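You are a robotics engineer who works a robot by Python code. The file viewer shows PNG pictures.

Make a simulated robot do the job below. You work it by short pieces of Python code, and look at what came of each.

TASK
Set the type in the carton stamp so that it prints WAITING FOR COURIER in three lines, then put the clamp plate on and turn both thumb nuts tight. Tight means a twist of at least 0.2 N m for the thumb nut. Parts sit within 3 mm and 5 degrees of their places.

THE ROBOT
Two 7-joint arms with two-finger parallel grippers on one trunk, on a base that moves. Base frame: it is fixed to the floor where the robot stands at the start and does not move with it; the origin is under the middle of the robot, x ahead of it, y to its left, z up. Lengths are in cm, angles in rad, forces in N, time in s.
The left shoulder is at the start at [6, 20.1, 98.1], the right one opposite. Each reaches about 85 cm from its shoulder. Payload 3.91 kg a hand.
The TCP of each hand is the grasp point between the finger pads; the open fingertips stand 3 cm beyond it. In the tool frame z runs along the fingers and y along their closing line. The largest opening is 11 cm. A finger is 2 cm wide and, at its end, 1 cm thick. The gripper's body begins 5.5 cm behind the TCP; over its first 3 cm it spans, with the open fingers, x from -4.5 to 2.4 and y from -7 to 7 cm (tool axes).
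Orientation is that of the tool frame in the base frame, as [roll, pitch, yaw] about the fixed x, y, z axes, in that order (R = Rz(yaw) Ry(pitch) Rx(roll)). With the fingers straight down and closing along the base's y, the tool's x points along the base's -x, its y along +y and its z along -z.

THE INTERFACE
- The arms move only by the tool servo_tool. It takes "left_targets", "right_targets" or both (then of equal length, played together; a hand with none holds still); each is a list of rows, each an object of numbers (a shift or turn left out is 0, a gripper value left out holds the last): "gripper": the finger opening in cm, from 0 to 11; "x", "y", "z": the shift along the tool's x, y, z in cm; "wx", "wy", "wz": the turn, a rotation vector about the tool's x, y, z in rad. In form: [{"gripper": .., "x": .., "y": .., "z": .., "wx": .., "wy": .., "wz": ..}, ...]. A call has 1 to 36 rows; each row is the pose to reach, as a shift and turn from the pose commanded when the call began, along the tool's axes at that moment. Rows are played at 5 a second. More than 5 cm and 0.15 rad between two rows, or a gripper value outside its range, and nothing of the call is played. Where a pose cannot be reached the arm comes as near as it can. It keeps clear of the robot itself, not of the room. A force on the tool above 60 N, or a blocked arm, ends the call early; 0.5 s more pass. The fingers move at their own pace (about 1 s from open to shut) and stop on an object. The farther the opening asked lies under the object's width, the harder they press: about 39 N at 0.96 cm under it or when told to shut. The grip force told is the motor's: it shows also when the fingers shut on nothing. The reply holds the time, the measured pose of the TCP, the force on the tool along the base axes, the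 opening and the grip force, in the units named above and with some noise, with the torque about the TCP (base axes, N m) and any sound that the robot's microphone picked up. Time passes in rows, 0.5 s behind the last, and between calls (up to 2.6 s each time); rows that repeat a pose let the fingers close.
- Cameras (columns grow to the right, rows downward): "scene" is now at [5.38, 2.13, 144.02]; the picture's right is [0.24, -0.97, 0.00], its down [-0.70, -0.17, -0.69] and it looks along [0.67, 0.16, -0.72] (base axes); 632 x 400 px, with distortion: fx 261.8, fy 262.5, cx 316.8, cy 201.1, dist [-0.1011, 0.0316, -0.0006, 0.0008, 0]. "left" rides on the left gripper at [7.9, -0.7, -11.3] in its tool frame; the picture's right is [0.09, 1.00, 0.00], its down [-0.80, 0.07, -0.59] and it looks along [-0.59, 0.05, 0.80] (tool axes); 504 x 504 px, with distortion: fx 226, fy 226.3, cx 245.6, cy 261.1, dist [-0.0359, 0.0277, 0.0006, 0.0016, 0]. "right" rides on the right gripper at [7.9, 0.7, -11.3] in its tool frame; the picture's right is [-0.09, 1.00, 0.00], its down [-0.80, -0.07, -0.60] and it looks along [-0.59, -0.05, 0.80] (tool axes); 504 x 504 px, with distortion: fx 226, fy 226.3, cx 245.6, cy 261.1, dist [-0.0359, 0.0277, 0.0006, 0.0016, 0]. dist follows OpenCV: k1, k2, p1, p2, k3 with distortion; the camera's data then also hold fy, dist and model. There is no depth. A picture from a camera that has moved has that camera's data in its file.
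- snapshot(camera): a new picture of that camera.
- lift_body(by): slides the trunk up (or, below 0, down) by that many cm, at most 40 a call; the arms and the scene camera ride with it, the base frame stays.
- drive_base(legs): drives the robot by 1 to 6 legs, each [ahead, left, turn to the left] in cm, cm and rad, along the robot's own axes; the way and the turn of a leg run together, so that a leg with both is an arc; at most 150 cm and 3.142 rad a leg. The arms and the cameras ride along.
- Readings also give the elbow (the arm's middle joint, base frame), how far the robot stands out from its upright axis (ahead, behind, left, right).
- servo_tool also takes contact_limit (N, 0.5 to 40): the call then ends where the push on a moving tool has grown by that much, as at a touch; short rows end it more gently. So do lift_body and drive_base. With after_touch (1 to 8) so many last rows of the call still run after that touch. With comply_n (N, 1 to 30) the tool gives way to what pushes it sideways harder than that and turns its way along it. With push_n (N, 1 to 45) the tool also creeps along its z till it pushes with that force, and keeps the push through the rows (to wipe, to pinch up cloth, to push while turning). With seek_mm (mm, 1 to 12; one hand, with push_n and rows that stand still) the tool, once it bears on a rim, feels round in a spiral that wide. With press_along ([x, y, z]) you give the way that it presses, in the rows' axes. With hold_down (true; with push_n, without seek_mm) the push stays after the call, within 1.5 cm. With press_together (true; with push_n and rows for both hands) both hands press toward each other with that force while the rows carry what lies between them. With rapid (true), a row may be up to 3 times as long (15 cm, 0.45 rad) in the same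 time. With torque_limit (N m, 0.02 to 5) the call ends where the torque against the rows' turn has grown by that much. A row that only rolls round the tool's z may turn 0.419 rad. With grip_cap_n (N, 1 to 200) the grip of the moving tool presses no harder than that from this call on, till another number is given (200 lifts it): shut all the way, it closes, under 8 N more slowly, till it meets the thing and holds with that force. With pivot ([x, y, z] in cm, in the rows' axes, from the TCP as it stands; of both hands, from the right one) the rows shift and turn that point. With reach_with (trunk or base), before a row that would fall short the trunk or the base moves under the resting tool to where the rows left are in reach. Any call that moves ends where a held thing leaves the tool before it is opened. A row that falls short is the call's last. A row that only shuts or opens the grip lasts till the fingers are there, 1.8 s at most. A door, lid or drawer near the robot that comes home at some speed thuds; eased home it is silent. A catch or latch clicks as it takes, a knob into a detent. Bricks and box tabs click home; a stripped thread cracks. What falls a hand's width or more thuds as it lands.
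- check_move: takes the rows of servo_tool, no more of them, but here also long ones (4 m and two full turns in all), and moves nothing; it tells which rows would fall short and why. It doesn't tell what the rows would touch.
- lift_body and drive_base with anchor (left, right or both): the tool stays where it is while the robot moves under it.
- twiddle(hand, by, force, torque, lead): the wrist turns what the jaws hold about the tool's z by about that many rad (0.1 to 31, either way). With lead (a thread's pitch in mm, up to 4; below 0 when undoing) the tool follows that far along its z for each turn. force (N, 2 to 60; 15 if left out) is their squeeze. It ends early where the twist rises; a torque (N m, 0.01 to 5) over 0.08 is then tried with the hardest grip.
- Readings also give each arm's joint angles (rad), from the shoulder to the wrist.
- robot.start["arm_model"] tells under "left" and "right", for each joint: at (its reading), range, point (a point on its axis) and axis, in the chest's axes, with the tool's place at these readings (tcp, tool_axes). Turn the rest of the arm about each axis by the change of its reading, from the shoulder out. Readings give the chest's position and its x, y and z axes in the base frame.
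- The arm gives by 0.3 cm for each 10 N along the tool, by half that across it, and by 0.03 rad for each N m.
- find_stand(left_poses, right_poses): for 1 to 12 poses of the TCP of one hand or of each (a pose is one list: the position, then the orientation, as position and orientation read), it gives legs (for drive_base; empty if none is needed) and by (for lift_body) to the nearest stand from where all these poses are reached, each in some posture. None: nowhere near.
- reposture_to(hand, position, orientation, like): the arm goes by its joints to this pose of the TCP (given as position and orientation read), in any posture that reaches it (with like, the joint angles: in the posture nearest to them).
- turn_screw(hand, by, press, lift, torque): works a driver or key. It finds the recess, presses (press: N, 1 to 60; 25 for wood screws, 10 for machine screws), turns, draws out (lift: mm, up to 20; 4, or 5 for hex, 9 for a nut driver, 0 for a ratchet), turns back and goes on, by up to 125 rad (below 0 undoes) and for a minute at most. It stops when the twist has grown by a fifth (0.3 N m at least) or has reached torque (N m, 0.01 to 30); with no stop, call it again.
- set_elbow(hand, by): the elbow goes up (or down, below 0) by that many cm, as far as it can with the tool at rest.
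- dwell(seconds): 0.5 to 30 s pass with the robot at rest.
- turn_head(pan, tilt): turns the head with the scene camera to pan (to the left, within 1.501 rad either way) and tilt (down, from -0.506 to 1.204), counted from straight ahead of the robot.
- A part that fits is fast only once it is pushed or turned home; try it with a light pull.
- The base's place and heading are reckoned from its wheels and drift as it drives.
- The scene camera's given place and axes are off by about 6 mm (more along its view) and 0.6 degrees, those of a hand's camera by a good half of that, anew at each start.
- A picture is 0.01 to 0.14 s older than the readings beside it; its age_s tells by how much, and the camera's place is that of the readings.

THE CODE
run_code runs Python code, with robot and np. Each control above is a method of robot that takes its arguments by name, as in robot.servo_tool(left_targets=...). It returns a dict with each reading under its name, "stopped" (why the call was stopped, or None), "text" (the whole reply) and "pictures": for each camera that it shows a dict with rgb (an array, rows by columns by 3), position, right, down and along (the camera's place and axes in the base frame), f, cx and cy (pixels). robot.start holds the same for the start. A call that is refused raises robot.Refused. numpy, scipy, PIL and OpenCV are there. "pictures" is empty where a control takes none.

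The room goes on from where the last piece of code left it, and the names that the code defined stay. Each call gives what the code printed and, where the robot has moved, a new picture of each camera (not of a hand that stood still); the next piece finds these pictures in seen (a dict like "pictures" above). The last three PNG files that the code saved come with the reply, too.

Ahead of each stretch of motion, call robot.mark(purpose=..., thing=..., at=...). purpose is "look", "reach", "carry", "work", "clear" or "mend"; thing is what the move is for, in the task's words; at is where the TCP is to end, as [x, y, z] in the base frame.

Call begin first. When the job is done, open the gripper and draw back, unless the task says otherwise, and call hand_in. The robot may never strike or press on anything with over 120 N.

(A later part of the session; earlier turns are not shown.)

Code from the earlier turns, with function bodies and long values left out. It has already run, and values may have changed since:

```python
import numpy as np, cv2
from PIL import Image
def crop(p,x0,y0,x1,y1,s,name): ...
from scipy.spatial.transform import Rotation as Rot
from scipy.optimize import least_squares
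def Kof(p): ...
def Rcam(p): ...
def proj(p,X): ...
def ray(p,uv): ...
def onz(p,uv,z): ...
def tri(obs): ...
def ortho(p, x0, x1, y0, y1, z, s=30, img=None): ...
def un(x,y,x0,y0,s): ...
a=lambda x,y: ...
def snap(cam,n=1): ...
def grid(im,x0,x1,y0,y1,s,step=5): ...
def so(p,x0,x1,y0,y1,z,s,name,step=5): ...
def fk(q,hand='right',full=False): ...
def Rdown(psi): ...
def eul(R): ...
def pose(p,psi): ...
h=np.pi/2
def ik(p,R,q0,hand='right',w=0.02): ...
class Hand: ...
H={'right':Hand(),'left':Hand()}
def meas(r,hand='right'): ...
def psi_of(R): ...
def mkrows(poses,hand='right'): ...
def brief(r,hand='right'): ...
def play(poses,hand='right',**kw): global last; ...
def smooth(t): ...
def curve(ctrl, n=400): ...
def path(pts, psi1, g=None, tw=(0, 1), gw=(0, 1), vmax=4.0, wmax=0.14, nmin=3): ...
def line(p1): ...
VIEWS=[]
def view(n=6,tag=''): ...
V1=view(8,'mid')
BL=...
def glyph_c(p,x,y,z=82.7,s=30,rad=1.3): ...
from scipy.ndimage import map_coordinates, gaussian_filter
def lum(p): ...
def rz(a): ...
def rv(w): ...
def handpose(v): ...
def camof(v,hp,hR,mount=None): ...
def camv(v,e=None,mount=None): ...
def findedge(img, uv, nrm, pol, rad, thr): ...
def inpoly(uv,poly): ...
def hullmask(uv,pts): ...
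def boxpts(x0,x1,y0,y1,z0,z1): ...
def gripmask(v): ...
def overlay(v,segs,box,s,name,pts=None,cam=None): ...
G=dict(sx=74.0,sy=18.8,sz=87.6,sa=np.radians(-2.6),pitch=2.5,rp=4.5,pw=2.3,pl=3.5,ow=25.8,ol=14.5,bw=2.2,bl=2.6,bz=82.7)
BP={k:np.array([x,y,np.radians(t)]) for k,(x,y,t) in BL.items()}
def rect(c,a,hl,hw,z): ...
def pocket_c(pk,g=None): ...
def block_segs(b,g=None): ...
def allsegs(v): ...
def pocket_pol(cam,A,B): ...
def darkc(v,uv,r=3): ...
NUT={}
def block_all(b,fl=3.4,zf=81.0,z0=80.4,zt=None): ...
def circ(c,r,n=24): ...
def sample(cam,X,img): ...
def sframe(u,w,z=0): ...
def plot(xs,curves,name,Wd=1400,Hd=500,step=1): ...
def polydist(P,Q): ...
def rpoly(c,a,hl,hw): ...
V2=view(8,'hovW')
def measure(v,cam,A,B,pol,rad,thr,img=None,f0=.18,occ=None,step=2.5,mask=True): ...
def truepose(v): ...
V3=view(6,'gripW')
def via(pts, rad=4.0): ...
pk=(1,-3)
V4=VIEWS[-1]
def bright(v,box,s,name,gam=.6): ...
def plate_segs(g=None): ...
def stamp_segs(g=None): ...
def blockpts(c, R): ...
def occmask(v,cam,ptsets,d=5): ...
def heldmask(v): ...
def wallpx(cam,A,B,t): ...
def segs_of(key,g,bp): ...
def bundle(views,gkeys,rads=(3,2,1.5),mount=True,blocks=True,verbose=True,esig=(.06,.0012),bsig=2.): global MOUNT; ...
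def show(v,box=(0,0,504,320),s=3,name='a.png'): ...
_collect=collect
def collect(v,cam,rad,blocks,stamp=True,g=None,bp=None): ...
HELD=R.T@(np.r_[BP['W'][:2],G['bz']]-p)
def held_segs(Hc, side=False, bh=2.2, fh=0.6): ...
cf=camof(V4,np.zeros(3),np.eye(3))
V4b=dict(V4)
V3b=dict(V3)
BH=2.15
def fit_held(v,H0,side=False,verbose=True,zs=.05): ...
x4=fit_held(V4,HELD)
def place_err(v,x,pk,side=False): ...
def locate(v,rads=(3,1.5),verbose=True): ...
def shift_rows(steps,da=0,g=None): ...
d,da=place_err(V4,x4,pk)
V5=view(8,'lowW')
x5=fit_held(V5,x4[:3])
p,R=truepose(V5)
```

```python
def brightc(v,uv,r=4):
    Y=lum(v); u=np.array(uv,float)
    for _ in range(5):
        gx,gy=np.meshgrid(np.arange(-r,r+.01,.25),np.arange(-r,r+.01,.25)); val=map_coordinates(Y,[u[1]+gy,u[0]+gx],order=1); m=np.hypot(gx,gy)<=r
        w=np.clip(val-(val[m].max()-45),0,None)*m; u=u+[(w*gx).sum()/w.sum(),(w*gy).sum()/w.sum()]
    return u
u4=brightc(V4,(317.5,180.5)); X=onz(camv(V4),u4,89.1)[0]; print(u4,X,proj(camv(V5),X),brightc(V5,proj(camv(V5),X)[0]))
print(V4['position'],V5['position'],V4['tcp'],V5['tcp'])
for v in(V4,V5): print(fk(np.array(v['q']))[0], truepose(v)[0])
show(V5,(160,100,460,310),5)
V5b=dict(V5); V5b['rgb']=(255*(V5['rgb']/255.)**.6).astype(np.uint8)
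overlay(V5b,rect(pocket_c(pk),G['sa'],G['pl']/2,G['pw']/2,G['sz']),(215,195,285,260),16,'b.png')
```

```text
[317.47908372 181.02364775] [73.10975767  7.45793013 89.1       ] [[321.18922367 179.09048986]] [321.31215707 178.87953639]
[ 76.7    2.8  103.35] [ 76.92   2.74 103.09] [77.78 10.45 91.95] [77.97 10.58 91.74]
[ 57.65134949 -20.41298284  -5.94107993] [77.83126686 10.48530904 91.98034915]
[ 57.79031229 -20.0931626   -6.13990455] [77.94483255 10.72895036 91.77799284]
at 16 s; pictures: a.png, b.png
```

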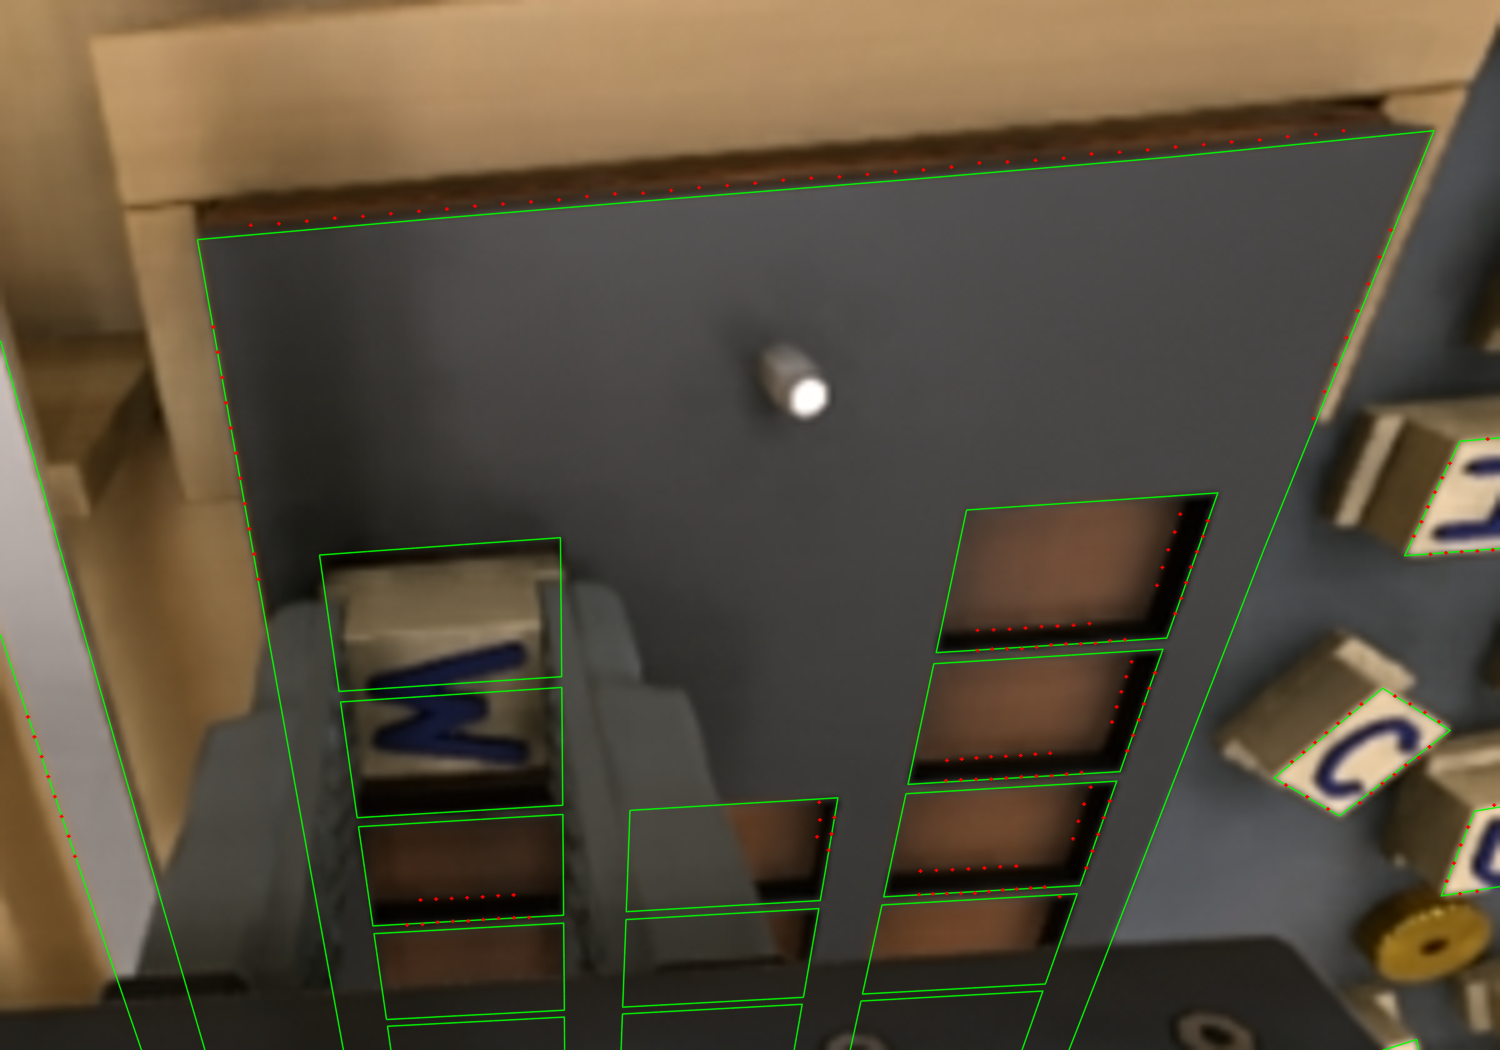

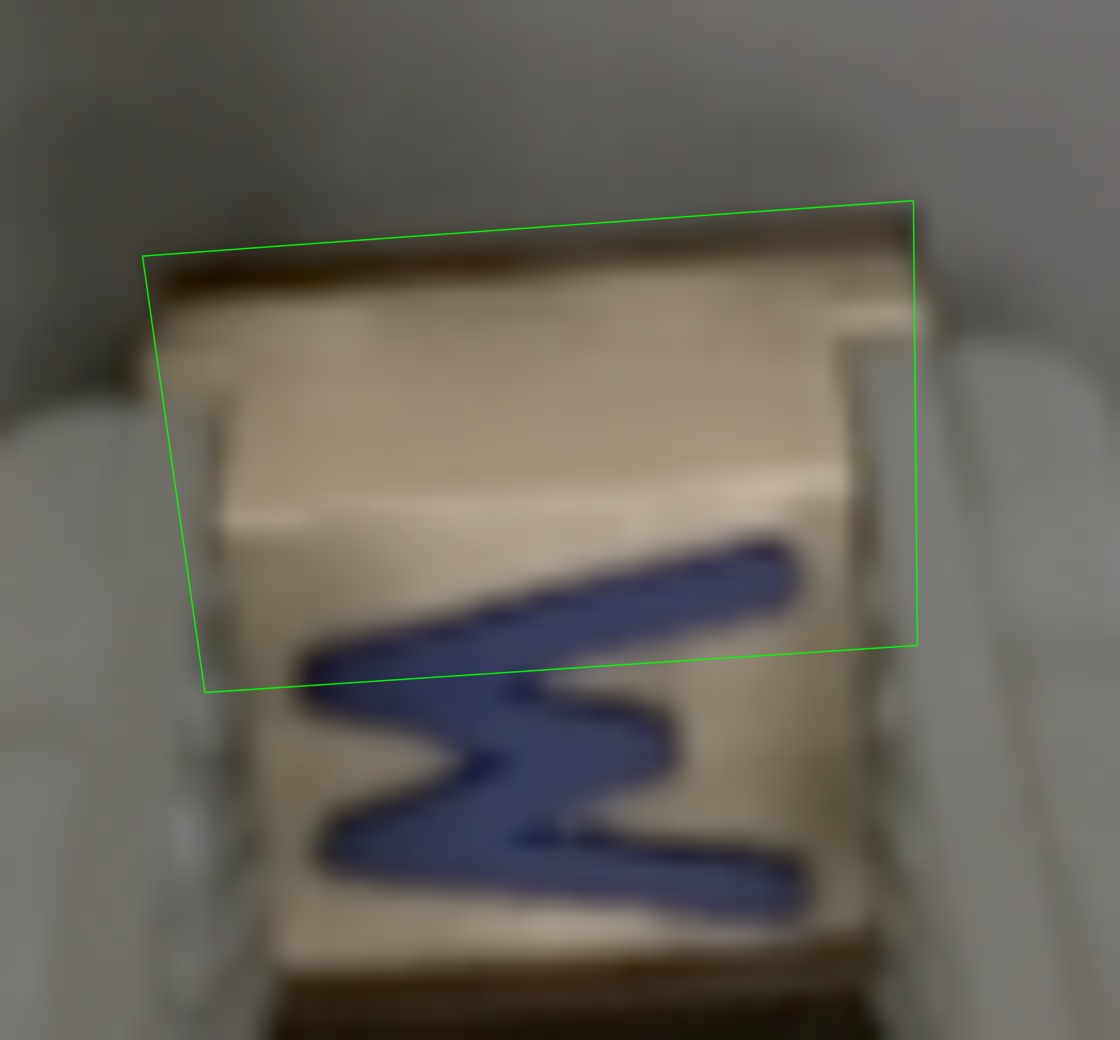

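```python
last=robot.dwell(seconds=1.0); print(last['text'])
V6=view(8,'dwellW'); V6['held']=True; V6['blocks']=V4['blocks']; locate(V6)
print(place_err(V6,x5,pk)); p,R=truepose(V6); print(p-V6['cmd'][0],Rot.from_matrix(R@V6['cmd'][1].T).as_rotvec())
```

```text
clock: 16.5
left_position: [58.07, 65.71, 112.93]
left_orientation: [-3.139, -0.001, -3.14]
left_force: [0.0, -0.1, -0.4]
left_mean force: [0.05, 0.22, 0.09]
left_torque: [0.01, 0.02, 0.01]
left_grip_width: 11.0
left_finger_force: 0.2
left_joint angles: [0.08, 0.037, 0.023, 1.388, -0.353, 1.688, -0.105]
left_elbow: [27.0, 62.36, 129.75]
right_position: [77.97, 10.57, 91.74]
right_orientation: [3.14, 0.001, -1.607]
right_force: [-0.1, -0.7, 0.5]
right_mean force: [-0.01, -0.27, -0.08]
right_torque: [-0.01, 0.01, 0.01]
right_grip_width: 2.5
right_finger_force: 30.5
right_joint angles: [-0.049, 0.752, 0.084, 1.192, -0.424, 1.267, -1.283]
right_elbow: [49.04, 2.92, 121.75]
trunk travel left (down, up): [-42.5, 16.5]
robot x, y, heading: [19.57, 30.5, 0.001]
stands out: [63.8, 28.7, 42.1, 34.4]
chest position: [19.94, 30.66, 98.1]
chest axes: [[1.0, 0.0019, -0.0019], [-0.0019, 1.0, -0.0003], [0.0019, 0.0003, 1.0]]
head pan, tilt: [-0.201, 0.948]
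dwellW {'B': (112, 0.13), 'S': (168, 0.07), 'Q': (41, 0.07)} [ 0.02   0.133  0.016  0.001 -0.001  0.001]
(array([ 0.01667616, -0.12064733, -0.16615377]), np.float64(-0.0025291532291651375))
[-0.13157645  0.02888596 -0.03025899] [ 1.29977138e-03 -8.68413016e-05 -2.10278058e-03]
at 17 s; pictures: scene
```

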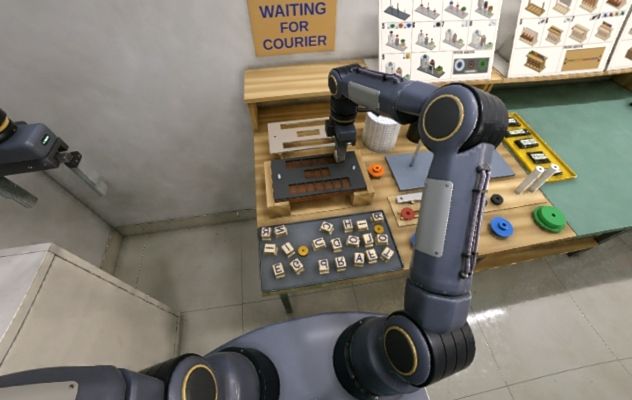

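```python
def chk(tag,x,pk,blocks,side=False,n=8):
    v=view(n,tag); v['held']=True; v['side']=side; v['blocks']=blocks; v['filled']=list(FILLED); locate(v)
    d,da=place_err(v,x,pk); p,R=truepose(v)
    print('  to pocket',np.round(d,3),round(da,4),'track',np.round(p-v['cmd'][0],3),np.round(Rot.from_matrix(R@v['cmd'][1].T).as_rotvec(),4)); return v,d,da
FILLED=[]
r=play(shift_rows([[0.015,-.09,-.08]]))
V7,d,da=chk('rimW',x5,pk,V4['blocks'])
```

```text
t 17.2 stop None p [78.04 10.47 91.73] dp [-0.05 -0.14 -0.  ] dw [ 0.0011  0.0016 -0.0026] F [0.8, -0.6, 0.6] T [0.05, -0.01, 0.01] w 2.5 gf 30.5 q [-0.045, 0.752, 0.084, 1.189, -0.424, 1.267, -1.286] {}
rimW {'B': (112, 0.16), 'S': (170, 0.08), 'Q': (40, 0.07)} [-0.024  0.131  0.051  0.    -0.001  0.   ]
  to pocket [-0.014 -0.034 -0.148] -0.0027 track [-0.117  0.03   0.031] [ 0.0018 -0.0002 -0.002 ]
at 17 s; pictures: scene
```

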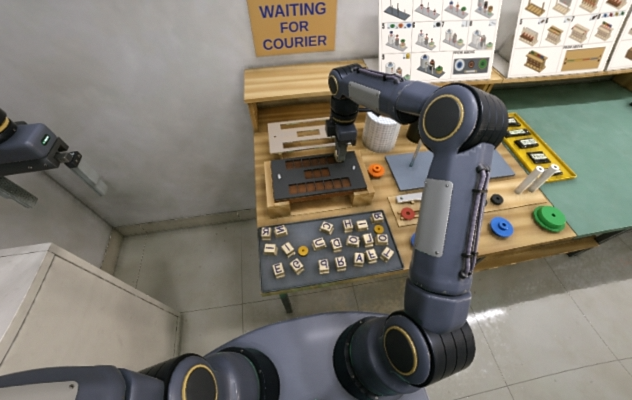

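```python
r=play(shift_rows([[-.01,-.03,z] for z in(-.2,-.45,-.68,-.76)]),contact_limit=8)
print(r['text'])
V8,d,da=chk('inW',x5,pk,V4['blocks'])
fit_held(V8,x5[:3])
bright(V8,(205,190,295,270),12,'a.png')
```

```text
t 18.3 stop None p [78.03 10.43 90.95] dp [-0.05 -0.15 -0.02] dw [ 0.001   0.0004 -0.0046] F [0.4, 1.2, 1.0] T [0.06, -0.01, -0.02] w 2.5 gf 31.2 q [-0.042, 0.759, 0.082, 1.201, -0.426, 1.248, -1.283] {}
clock: 18.3
left_position: [58.08, 65.73, 112.91]
left_orientation: [-3.139, -0.001, -3.14]
left_force: [-0.4, -0.6, -0.1]
left_torque: [0.03, 0.02, -0.02]
left_grip_width: 11.0
left_finger_force: 0.1
left_joint angles: [0.08, 0.037, 0.023, 1.388, -0.353, 1.688, -0.105]
left_elbow: [27.0, 62.36, 129.75]
right_position: [78.03, 10.43, 90.95]
right_orientation: [-3.142, 0.001, -1.607]
right_force: [0.4, 1.2, 1.0]
right_torque: [0.06, -0.01, -0.02]
right_grip_width: 2.5
right_finger_force: 31.2
right_joint angles: [-0.042, 0.759, 0.082, 1.201, -0.426, 1.248, -1.283]
right_elbow: [49.01, 2.77, 121.23]
right joints allow a turn about the tool's z of: [5.061, -1.92]
trunk travel left (down, up): [-42.5, 16.5]
robot x, y, heading: [19.57, 30.51, 0.001]
stands out: [63.8, 28.7, 42.1, 34.5]
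chest position: [19.94, 30.68, 98.09]
chest axes: [[1.0, 0.002, -0.0019], [-0.002, 1.0, -0.0005], [0.0019, 0.0005, 1.0]]
head pan, tilt: [-0.201, 0.948]
inW {'B': (100, 0.16), 'S': (169, 0.1), 'Q': (37, 0.07)} [ 0.013  0.142 -0.022  0.001 -0.001  0.001]
  to pocket [-0.029 -0.046  0.658] -0.0022 track [-0.092  0.069 -0.015] [ 0.0026 -0.0003 -0.0024]
held [ 4.300e-02  6.800e-02  1.702e+00 -1.000e-03] [(9, 0.44), (10, 0.37), (8, -0.03), (6, -0.11), (4, -0.11), (4, -0.08), None]
at 18 s; pictures: scene, right, a.png
```

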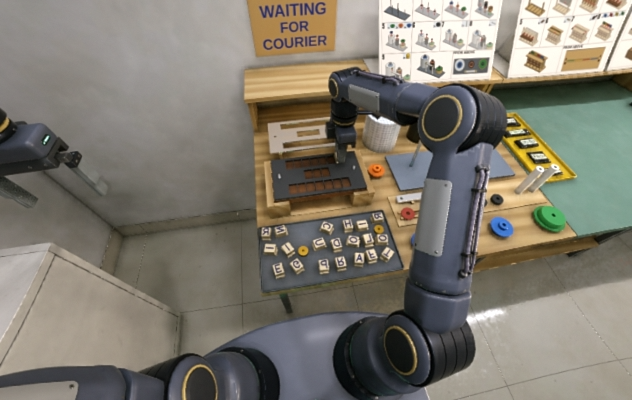

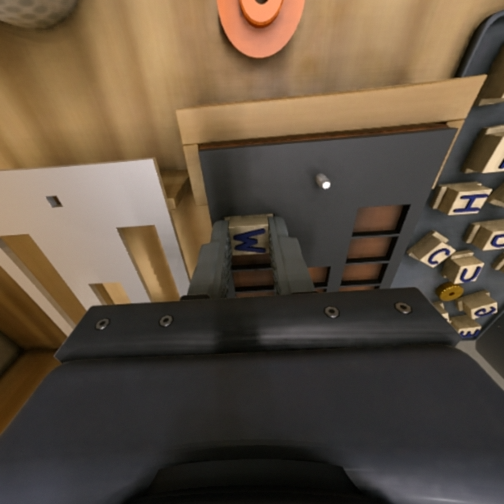

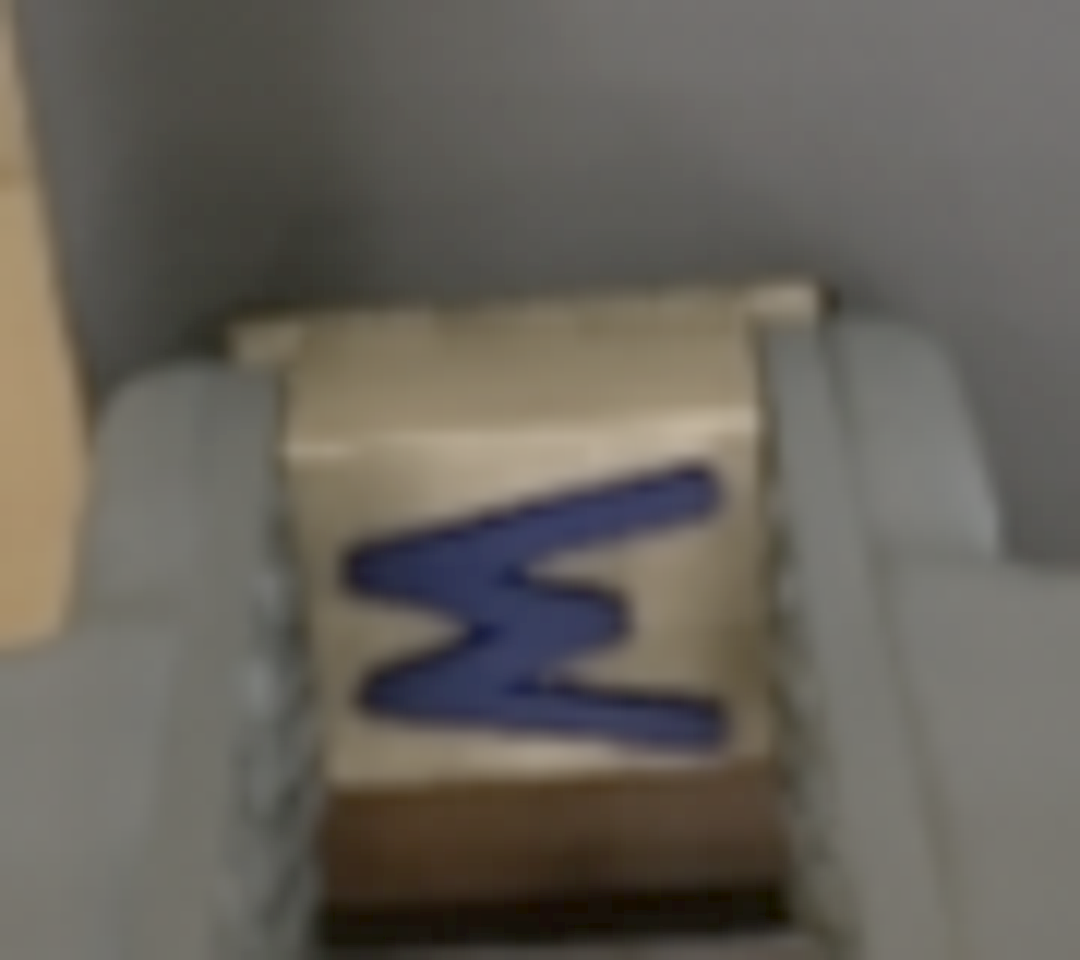

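```python
MAT=[k for k in BL if k!='W']; FILLED=[]; PLACED=[]
def register(k,pk):
    c=pocket_c(pk); BP['@'+k]=np.array([c[0],c[1],G['sa']]); FILLED.append(pk); PLACED.append('@'+k)
    if k in MAT: MAT.remove(k)
register('W',(1,-3)); G['up']=1.56
TRK=[]   # (position, psi, true - commanded)
def note_trk(v):
    p,R=truepose(v); TRK.append((p,psi_of(R),p-v['cmd'][0],Rot.from_matrix(R@v['cmd'][1].T).as_rotvec()))
for v in (V2,V3,V4,V8): note_trk(v)
def trk(p,psi):
    w=np.array([1/(0.15+(np.linalg.norm(t[0]-p)/12)**2+(((t[1]-psi+np.pi)%(2*np.pi)-np.pi)/1.5)**2) for t in TRK]); w/=w.sum()
    return w@np.array([t[2] for t in TRK]), (w@np.array([t[3] for t in TRK]))[2]
def clearance(ps,held=None,skip=(),g0=None):
    # least gap between fingers (and held type) and the things on the bench
    boxes=[(pocket_c((0,0))-[0,0,4],G['sa'],(7.4,13,4),'stamp'),(pocket_c((0,0))-[0,0,4.6],G['sa'],(8.4,15.3,3.4),'cradle'),(np.array([G['px'],G['py'],84.2]),G['pa'],(7.4,13,4.1),'plate')]
    boxes+=[(pocket_c((0,s_*4.35))+[0,0,.8],0,(.3,.3,.8),'stud') for s_ in(-1,1)]
    boxes+=[(np.r_[BP[k][:2],(G['sz']+G['up'] if k[0]=='@' else G['bz'])-.7],BP[k][2],(1.3,1.1,.9),k) for k in MAT+PLACED if k not in skip]
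    boxes+=[(np.r_[NUT[n][:2],G['bz']-1.7],a_,(1.3,.55,.5),n) for n in NUT for a_ in (0,.79,1.57,2.36)]
    hd=H['right']; seq=[(hd.p,hd.R,hd.g)]+list(ps); g=hd.g if held is None else (2.2 if held else 2.6); best={}
    for (p0,R0,g0_),(p1,R1_,g1) in zip(seq[:-1],seq[1:]):
        if held is None and g1 is not None: g=g1
        P=[[x,s_*(g/2+y),z] for x in(-1,-.5,0,.5,1) for s_ in(-1,1) for y,z in((0,3),(.55,3),(1.1,3),(1.2,2),(1.3,.5),(1.9,.3),(2.2,-5))]+[[x,y,-5.5] for x in(-4.5,-1,2.4) for y in(-7,-3,0,3,7)]
        if held is not None: P+=[[x,y,4.05][::1] if not held else [y,x,4.05] for x in(-1.1,0,1.1) for y in(-1.7,-.8,0,.8,1.7)]
        P=np.array(P)
        for t in np.linspace(0,1,5)[1:]:
            X=P@(R0+(R1_-R0)*t).T+p0+(p1-p0)*t+[-.17,0,0]
            for c,a_,hs,nm in boxes:
                q=np.abs((X-c)@rz(a_))-hs; d=(np.linalg.norm(np.maximum(q,0),axis=1)+np.minimum(q.max(1),0)).min()
                best[nm]=min(best.get(nm,9),d)
    return {k:round(float(d),2) for k,d in best.items() if d<.6}
def hold(g): hd=H['right']; return [(hd.p.copy(),hd.R.copy(),g)]
def to_block(k,psi_deg,side,gopen,depth=1.05,hover=None,grel=3.4,dry=False):
    global CUR
    b=BP[k]; psi=np.radians(psi_deg); psi+=(b[2]+(0 if side else h)-psi+h)%np.pi-h
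    tgt=np.array([b[0],b[1],G['bz']-depth+3]); e,ew=trk(tgt,psi); end=tgt-e
    if hover: end=end+[0,0,depth+hover]
    hd=H['right']; p0=hd.p; g_old=hd.g; hd.g=grel
    pts=via([p0,[p0[0],p0[1],94.8],[end[0],end[1],93.5 if b[0]>56 else 92.5],end],[2.2,min(4.5,(93-end[2])-(2 if hover else 2.8))])
    s=np.linalg.norm(np.diff(pts,axis=0),axis=1).sum()
    ps=hold(grel)+path(pts,psi-ew,g=gopen,tw=(2.2/s,1-(2.5 if hover else 4.2)/s),gw=(.3,.7),vmax=4.2)
    print(k,'rows',len(ps),'gaps',clearance(ps,skip=[]),robot.check_move(right_targets=mkrows(ps))['text']); hd.g=g_old
    CUR=dict(k=k,side=side,psi=psi,tgt=tgt,depth=depth)
    return ps
def look(tag,held=False,n=6,verbose=True,newblocks=()):
    v=view(n,tag); v['held']=held; v['side']=CUR['side']; v['blocks']=[k for k in MAT if not(held and k==CUR['k'])]+PLACED; v['filled']=list(FILLED)
    locate(v,verbose=verbose); p,R=truepose(v)
    print('  track',np.round(p-v['cmd'][0],3),np.round(Rot.from_matrix(R@v['cmd'][1].T).as_rotvec(),4)); return v
ps=to_block('I1',88,True,3.1,hover=1.2)
robot.mark(purpose='reach',thing='type I',at=[float(x) for x in CUR['tgt']])
r=play(ps); v=look('hovI1'); note_trk(v); show(v)
p,R=truepose(v); print(CUR['tgt']-p,CUR['psi']-psi_of(R))
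```

```text
I1 rows 11 gaps {'stamp': 0.23, '@W': 0.33} every row is in reach
t 21.5 stop None p [57.17  8.75 86.86] dp [-0.31 -0.23 -0.16] dw [ 0.0011  0.0036 -0.0016] F [0.2, -0.2, -0.5] T [-0.04, -0.01, -0.01] w 3.21 gf 0.0 q [-0.009, 0.305, 0.051, 2.087, -0.497, 0.838, -1.124] {}
hovI1 {'B': (175, 0.14), 'S': (41, 0.14)} [-0.057  0.097 -0.036 -0.002 -0.001  0.   ]
  track [-0.3   -0.028 -0.14 ] [-0.0008  0.0023 -0.0011]
[ 0.11008578  0.05554422 -2.17140018] 0.0007934724770275459
at 22 s; pictures: scene, right, a.png
```

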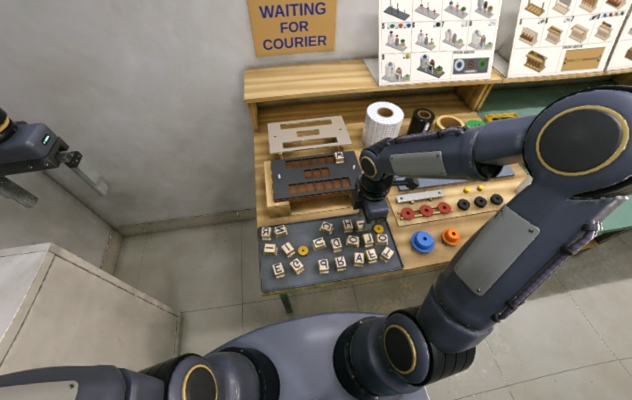

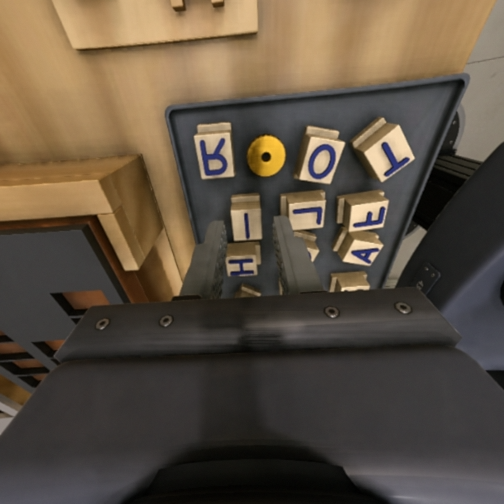

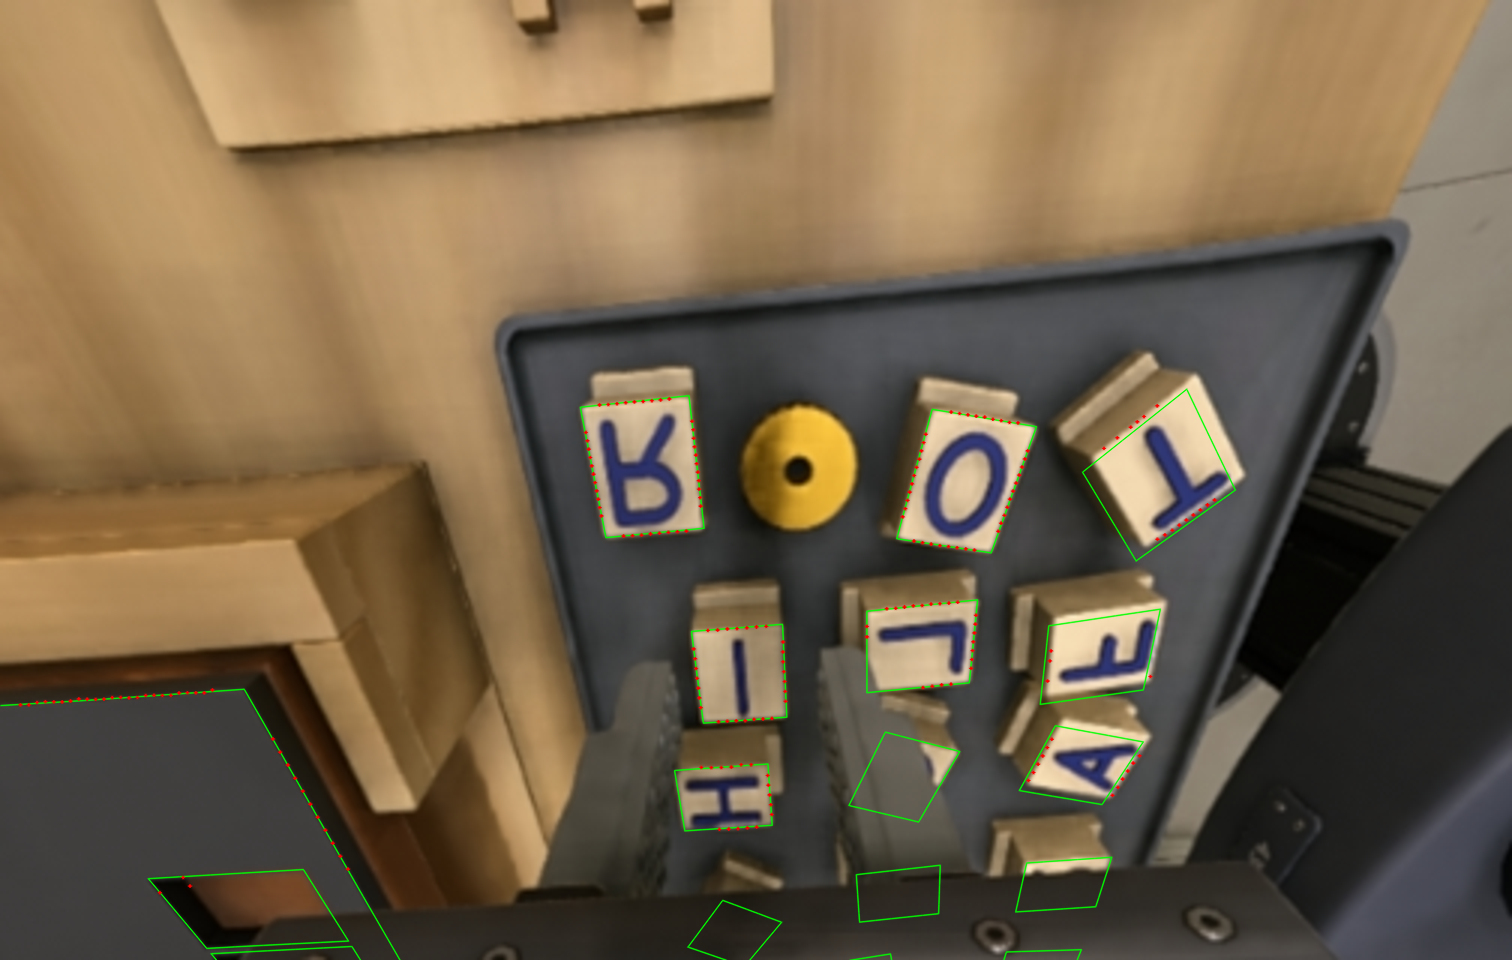

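```python
print([v['tag'] for v in VIEWS], H['right'].p, H['right'].g, CUR)
VI=VIEWS[-1]
OB=bundle([VI],[],rads=(6,4,2),mount=False,blocks=['T','F','A'],esig=(.1,.0015))
KEY=[V1,V2,V3,V4,V5,VI]
OB=bundle(KEY,[k for k in G if k not in('up','pitch','s3','swo')],rads=(2,1.5))
show(VI); p,R=truepose(VI); print(BP['I1'],p,psi_of(R))
for k,X in (('n1',NUT['n1']),('n2',NUT['n2'])):
    ob=[]
    for v in (V1,V2,V3,VI):
        c=camv(v); u=proj(c,X+[0,0,.1])[0]
        if (u>10).all() and u[1]<215 and u[0]<495: ob.append((c,darkc(v,u,5 if v is not V1 else 3.5)))
    NUT[k],e=tri(ob); print(k,NUT[k],e)
```

```text
['high', 'mid', 'hovW', 'gripW', 'hovP_W', 'lowW', 'dwellW', 'rimW', 'inW', 'hovI1'] [57.47840976  8.97762395 87.01537562] 3.1 {'k': 'I1', 'side': True, 'psi': np.float64(1.537898076981211), 'tgt': array([57.28896374,  9.00526132, 84.70398584]), 'depth': 1.05}
hovI1 {'B': (238, 0.11), 'S': (40, 0.12)} [-0.056  0.092 -0.031 -0.001 -0.     0.001]
{'sx': 73.591, 'sy': 18.283, 'sz': 87.734, 'sa': -0.039, 'pitch': 2.5, 'rp': 4.635, 'pw': 2.317, 'pl': 3.505, 'ow': 25.892, 'ol': 14.672, 'bw': 2.216, 'bl': 2.613, 'bz': 82.759, 't': 0.633, 'px': 90.77, 'py': 17.556, 'pz': 88.303, 'pa': -0.04, 'qw': 25.817, 'ql': 14.55, 's7': 17.293, 's3': 7.372, 'sl': 2.791, 'swo': 0.0, 'up': 1.56}
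mount [ 0.0205 -0.2294 -0.0066  0.0014 -0.0032 -0.0074]
mid {'B': (398, 0.12), 'S': (156, 0.08), 'Q': (1, 0.0)} [-0.015 -0.055  0.068 -0.    -0.    -0.001]
hovW {'B': (331, 0.08), 'S': (145, 0.07)} [ 0.041  0.025  0.013 -0.001  0.001 -0.   ]
gripW {'B': (343, 0.1), 'S': (56, 0.12)} [-0.075  0.043 -0.046  0.     0.     0.001]
hovP_W {'B': (120, 0.12), 'S': (172, 0.07), 'Q': (36, 0.05)} [ 0.058 -0.135 -0.023  0.001  0.    -0.001]
lowW {'B': (112, 0.14), 'S': (171, 0.07), 'Q': (41, 0.06)} [ 0.041  0.068  0.014  0.001 -0.001  0.001]
hovI1 {'B': (238, 0.08), 'S': (42, 0.14)} [-0.05   0.055 -0.025 -0.001  0.     0.   ]
[57.30760732  9.01868898  1.5326718 ] [57.18587607  8.90725026 86.88645018] 1.5373871041041849
n1 [53.39726515 26.2119336  81.53334748] [array([-0.,  0.]), array([ 0.1, -0.1]), array([-0.1,  0. ])]
n2 [55.48192217  4.56912269 81.61467819] [array([0. , 0.1]), array([ 0.1, -0. ])]
at 22 s; pictures: a.png
```

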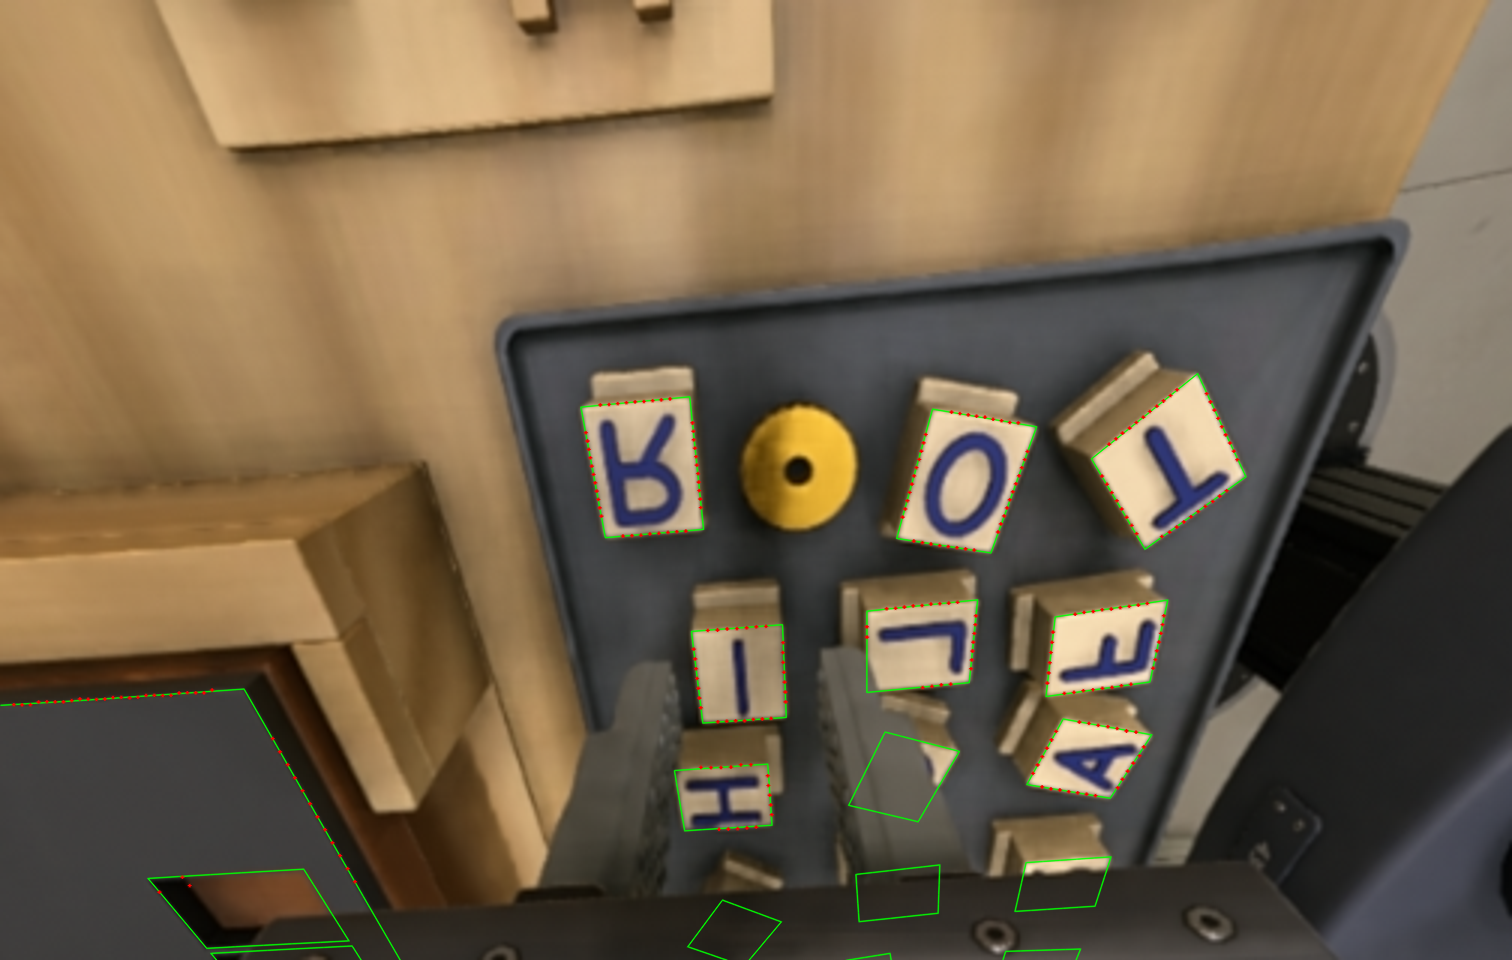

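```python
Y0=0.06
def after_grip():
    k=CUR['k']; v=look('grip'+k,held=True); p,R=truepose(v); note_trk(v)
    H0=R.T@(np.r_[BP[k][:2],G['bz']]-p); print('  by map',np.round(H0,3))
    x=fit_held(v,[H0[0],Y0,H0[2]],CUR['side'],zs=.02); CUR['H0']=H0; CUR['x']=x; CUR['vg']=v; return v
def descend_grip(v):
    k=CUR['k']; b=BP[k]; p,R=truepose(v); hd=H['right']
    psi=CUR['psi']; psi+=(b[2]+(0 if CUR['side'] else h)-psi+h)%np.pi-h
    d=np.array([b[0],b[1],G['bz']-CUR['depth']+3])-R@[0,Y0,0]-p; da=(psi-psi_of(R)+np.pi)%(2*np.pi)-np.pi
    rows=shift_rows([[d[0]*.8,d[1]*.8,d[2]*.25],[d[0],d[1],d[2]*.6],[d[0],d[1],d[2]*.9],d],da)
    r=play(rows+[(rows[-1][0],rows[-1][1],1.3 if CUR['side'] else 1.7)]); return after_grip()
def carry(pk,psi_deg,gap=None):
    x=CUR['x']; psi=np.radians(psi_deg); psi+=(G['sa']-psi+np.pi/4)%h-np.pi/4; CUR['pk']=pk
    nb=any((pk[0],pk[1]+s_) in FILLED for s_ in(-1,1)); gap=gap or (2.15 if nb else .55)
    c=pocket_c(pk); tgt=c+[0,0,gap]-Rdown(psi)@(x[:3]+[0,0,BH]); e,ew=trk(tgt,psi); end=tgt-e
    hd=H['right']; p0=hd.p; zt=max(95.3,end[2]+2.3)
    pts=via([p0,[p0[0],p0[1],95.3 if p0[0]>56 else 94.3],[end[0],end[1],zt],end],[4.5,min(2.5,zt-end[2]-1.)])
    s=np.linalg.norm(np.diff(pts,axis=0),axis=1).sum()
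    ps=path(pts,psi-ew,tw=(2.8/s,1-(zt-end[2])*.7/s),vmax=4.2)
    gaps=clearance(ps,held=CUR['side'],skip=[CUR['k']]); cm=robot.check_move(right_targets=mkrows(ps))['text']
    print('carry rows',len(ps),'gaps',gaps,cm)
    assert cm=='every row is in reach' and min(list(gaps.values())+[1])>.05
    robot.mark(purpose='carry',thing='type '+CUR['k'][0],at=[float(u) for u in tgt-[0,0,gap+.6]])
    r=play(ps); v=over(); note_trk(v); return v
def over():
    v=look('over'+CUR['k'],held=True,n=8); x=fit_held(v,[CUR['x'][0],Y0,CUR['x'][2]],CUR['side'],zs=.02); CUR['x1']=x
    xx=(x+CUR['x'])/2; xx[3]=0; d,da=place_err(v,xx,CUR['pk']); CUR['d'],CUR['da']=d,da; CUR['xx']=xx
    print('  to pocket',np.round(d,3),round(da,4)); return v
def closeup(v,name='b.png'):
    vb=dict(v); vb['rgb']=(255*(v['rgb']/255.)**.7).astype(np.uint8); p,R=truepose(v)
    hs=[(p+R@A,p+R@B) for A,B in held_segs(CUR['xx'][:3] if 'xx' in CUR else CUR['x'][:3],CUR['side'],BH,.55)]
    overlay(vb,hs[:4]+hs[8:9]+(rect(pocket_c(CUR['pk']),G['sa'],G['pl']/2,G['pw']/2,G['sz']) if 'pk' in CUR else []),(205,185,295,270),10,name)
v=descend_grip(VI); closeup(v,'c.png')
if 2.0<last['right_grip_width']<2.3:
    v=carry((1,-1),-2); show(v); closeup(v)
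```

```text
t 23.2 stop None p [57.61  9.07 84.8 ] dp [-0.05 -0.02 -0.04] dw [ 0.001   0.0004 -0.0029] F [-0.4, -0.3, 1.0] T [-0.03, 0.02, -0.03] w 2.12 gf 31.0 q [-0.007, 0.363, 0.031, 2.1, -0.534, 0.766, -1.087] {}
gripI1 {'B': (239, 0.12), 'S': (25, 0.11)} [-0.071 -0.    -0.028 -0.001  0.     0.   ]
  track [-0.19  -0.053 -0.09 ] [-0.0004  0.0004 -0.0016]
  by map [0.021 0.161 1.989]
held [-1.200e-02  6.600e-02  2.001e+00  1.000e-03] [(8, 0.25), (8, -0.07), (10, -0.36), (10, -0.61), (5, -0.0), (5, 0.12), (7, -0.28)]
carry rows 15 gaps {} every row is in reach
t 26.6 stop None p [78.24 15.38 92.36] dp [-0.03 -0.16 -0.13] dw [-0.0047 -0.0018 -0.0013] F [0.7, 0.3, -0.9] T [0.0, -0.02, 0.01] w 2.11 gf 30.8 q [-0.257, 0.789, -0.131, 1.164, -0.271, 1.258, 0.293] {}
overI1 {'S': (610, 0.11), '@': (25, 0.15), 'Q': (13, 0.22)} [ 0.091 -0.095  0.054  0.     0.001  0.   ]
  track [-0.052 -0.239 -0.046] [-0.0048 -0.0009 -0.0002]
held [9.300e-02 7.400e-02 2.013e+00 2.000e-03] [(4, 0.58), None, (10, -0.63), (10, -1.04), (5, -0.2), (5, -0.36), (8, -0.08)]
  to pocket [-0.058  0.249 -0.549] -0.0018
at 27 s; pictures: scene, right, c.png, a.png, b.png
```

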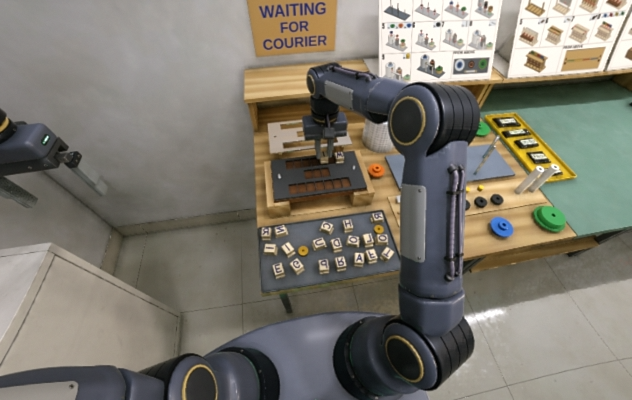

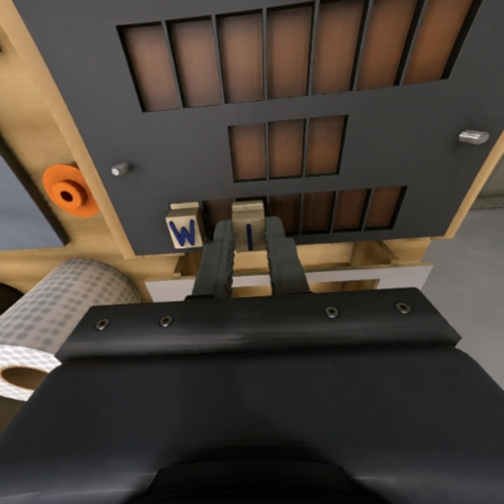

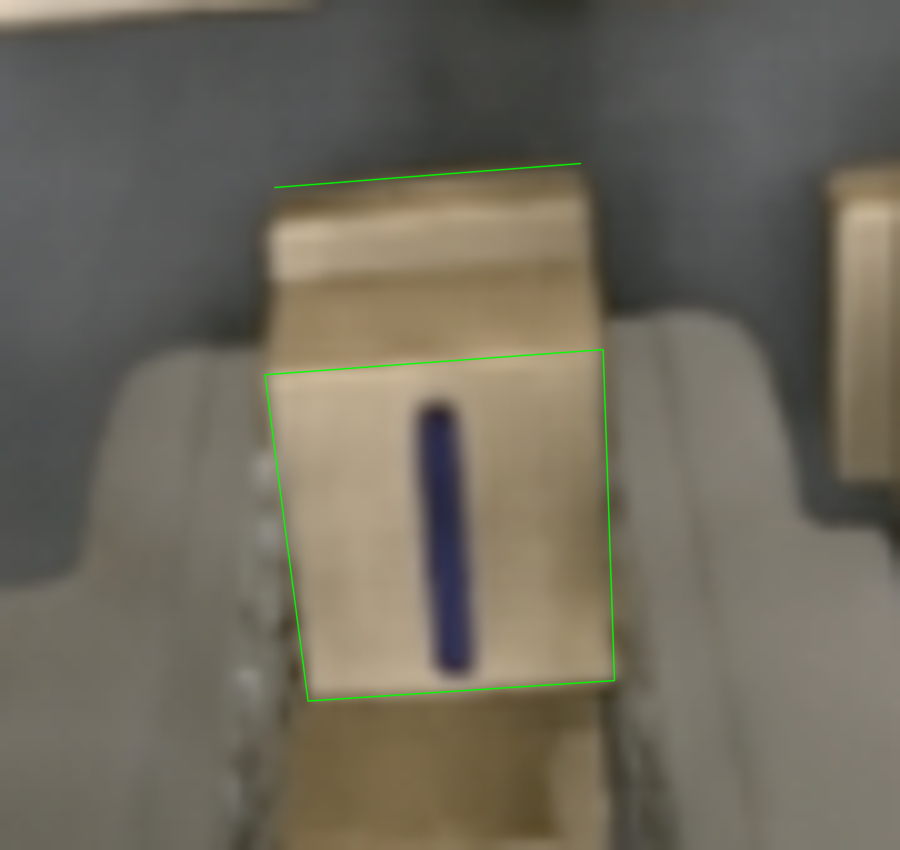

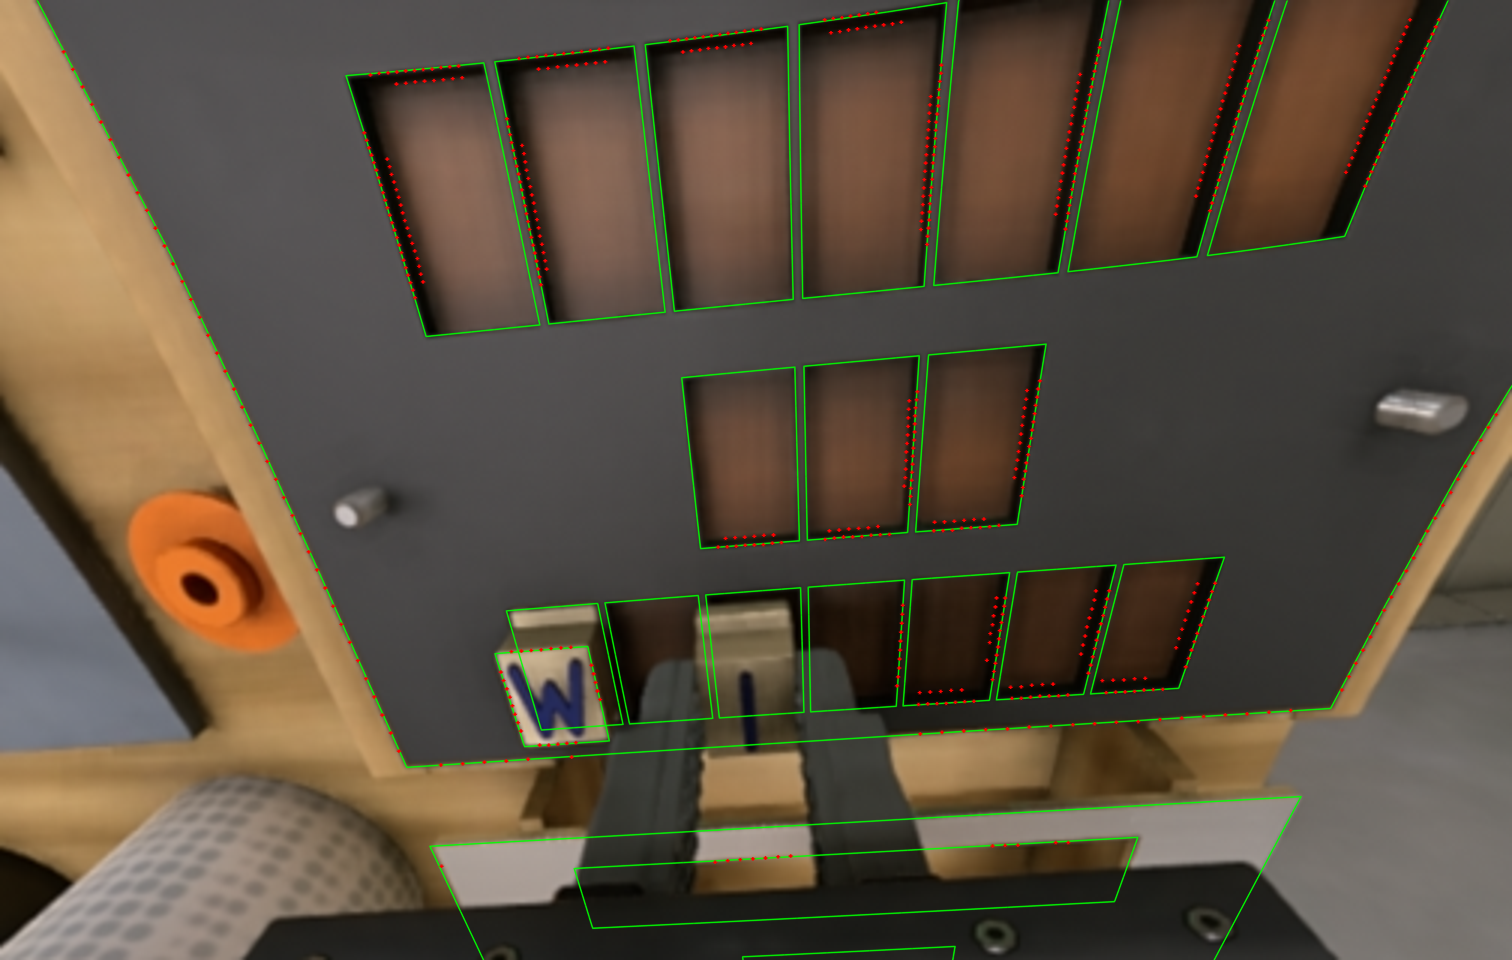

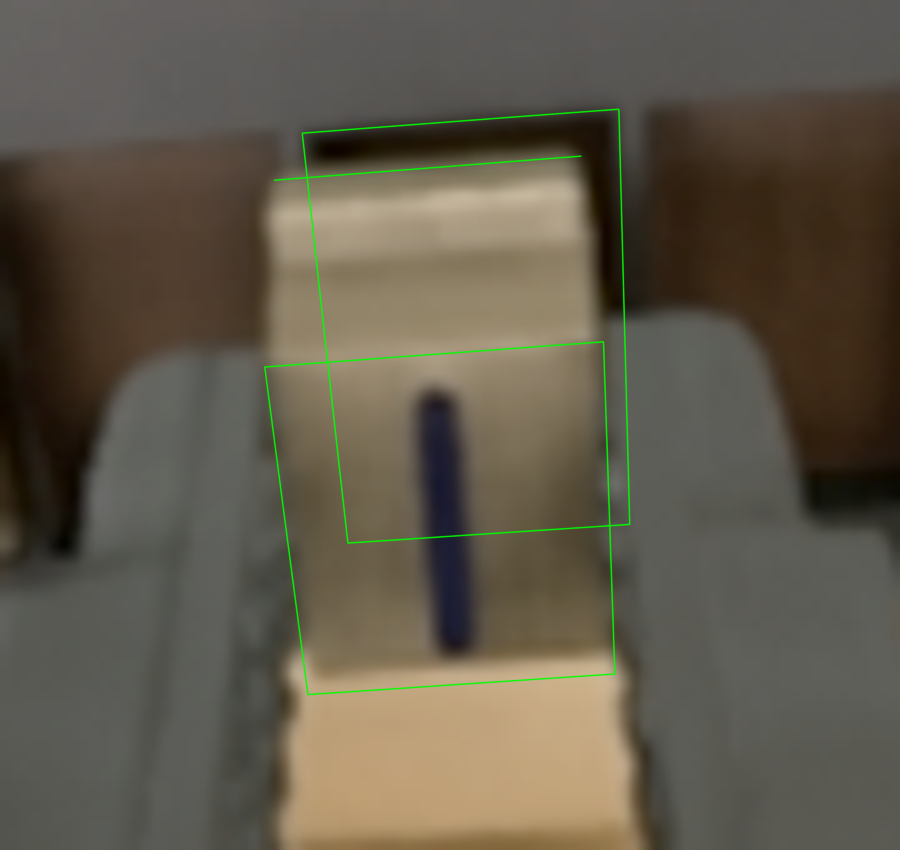

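```python
VO=VIEWS[-1]; VG=CUR['vg']
cf=camof(VO,np.zeros(3),np.eye(3))
def toolprof(v,y,img='Y',z=2.0):
    xs=np.arange(-2,3.6,.01); lum(v); X=np.stack([np.tile(xs[:,None],(1,len(y))),np.tile(np.array(y)[None],(len(xs),1)),np.full((len(xs),len(y)),z)],-1)
    return xs,sample(cf,X,v[img]).mean(1)
ys=[-.6,-.5,-.4,.5,.6,.7]
xs,a1=toolprof(VG,ys); _,a2=toolprof(VO,ys); _,b1=toolprof(VG,[.03,.06,.09]); _,b2=toolprof(VO,[.03,.06,.09])
plot(xs,[a1,a2,b1,b2],'a.png',step=.2)
im=np.hstack([np.array(Image.fromarray(v['rgb']).crop((220,190,280,265)).resize((720,900),Image.BICUBIC)) for v in (VG,VO)])
Image.fromarray((255*(im/255.)**.7).astype(np.uint8)).save('b.png')
```

```text
at 27 s; pictures: a.png, b.png
```

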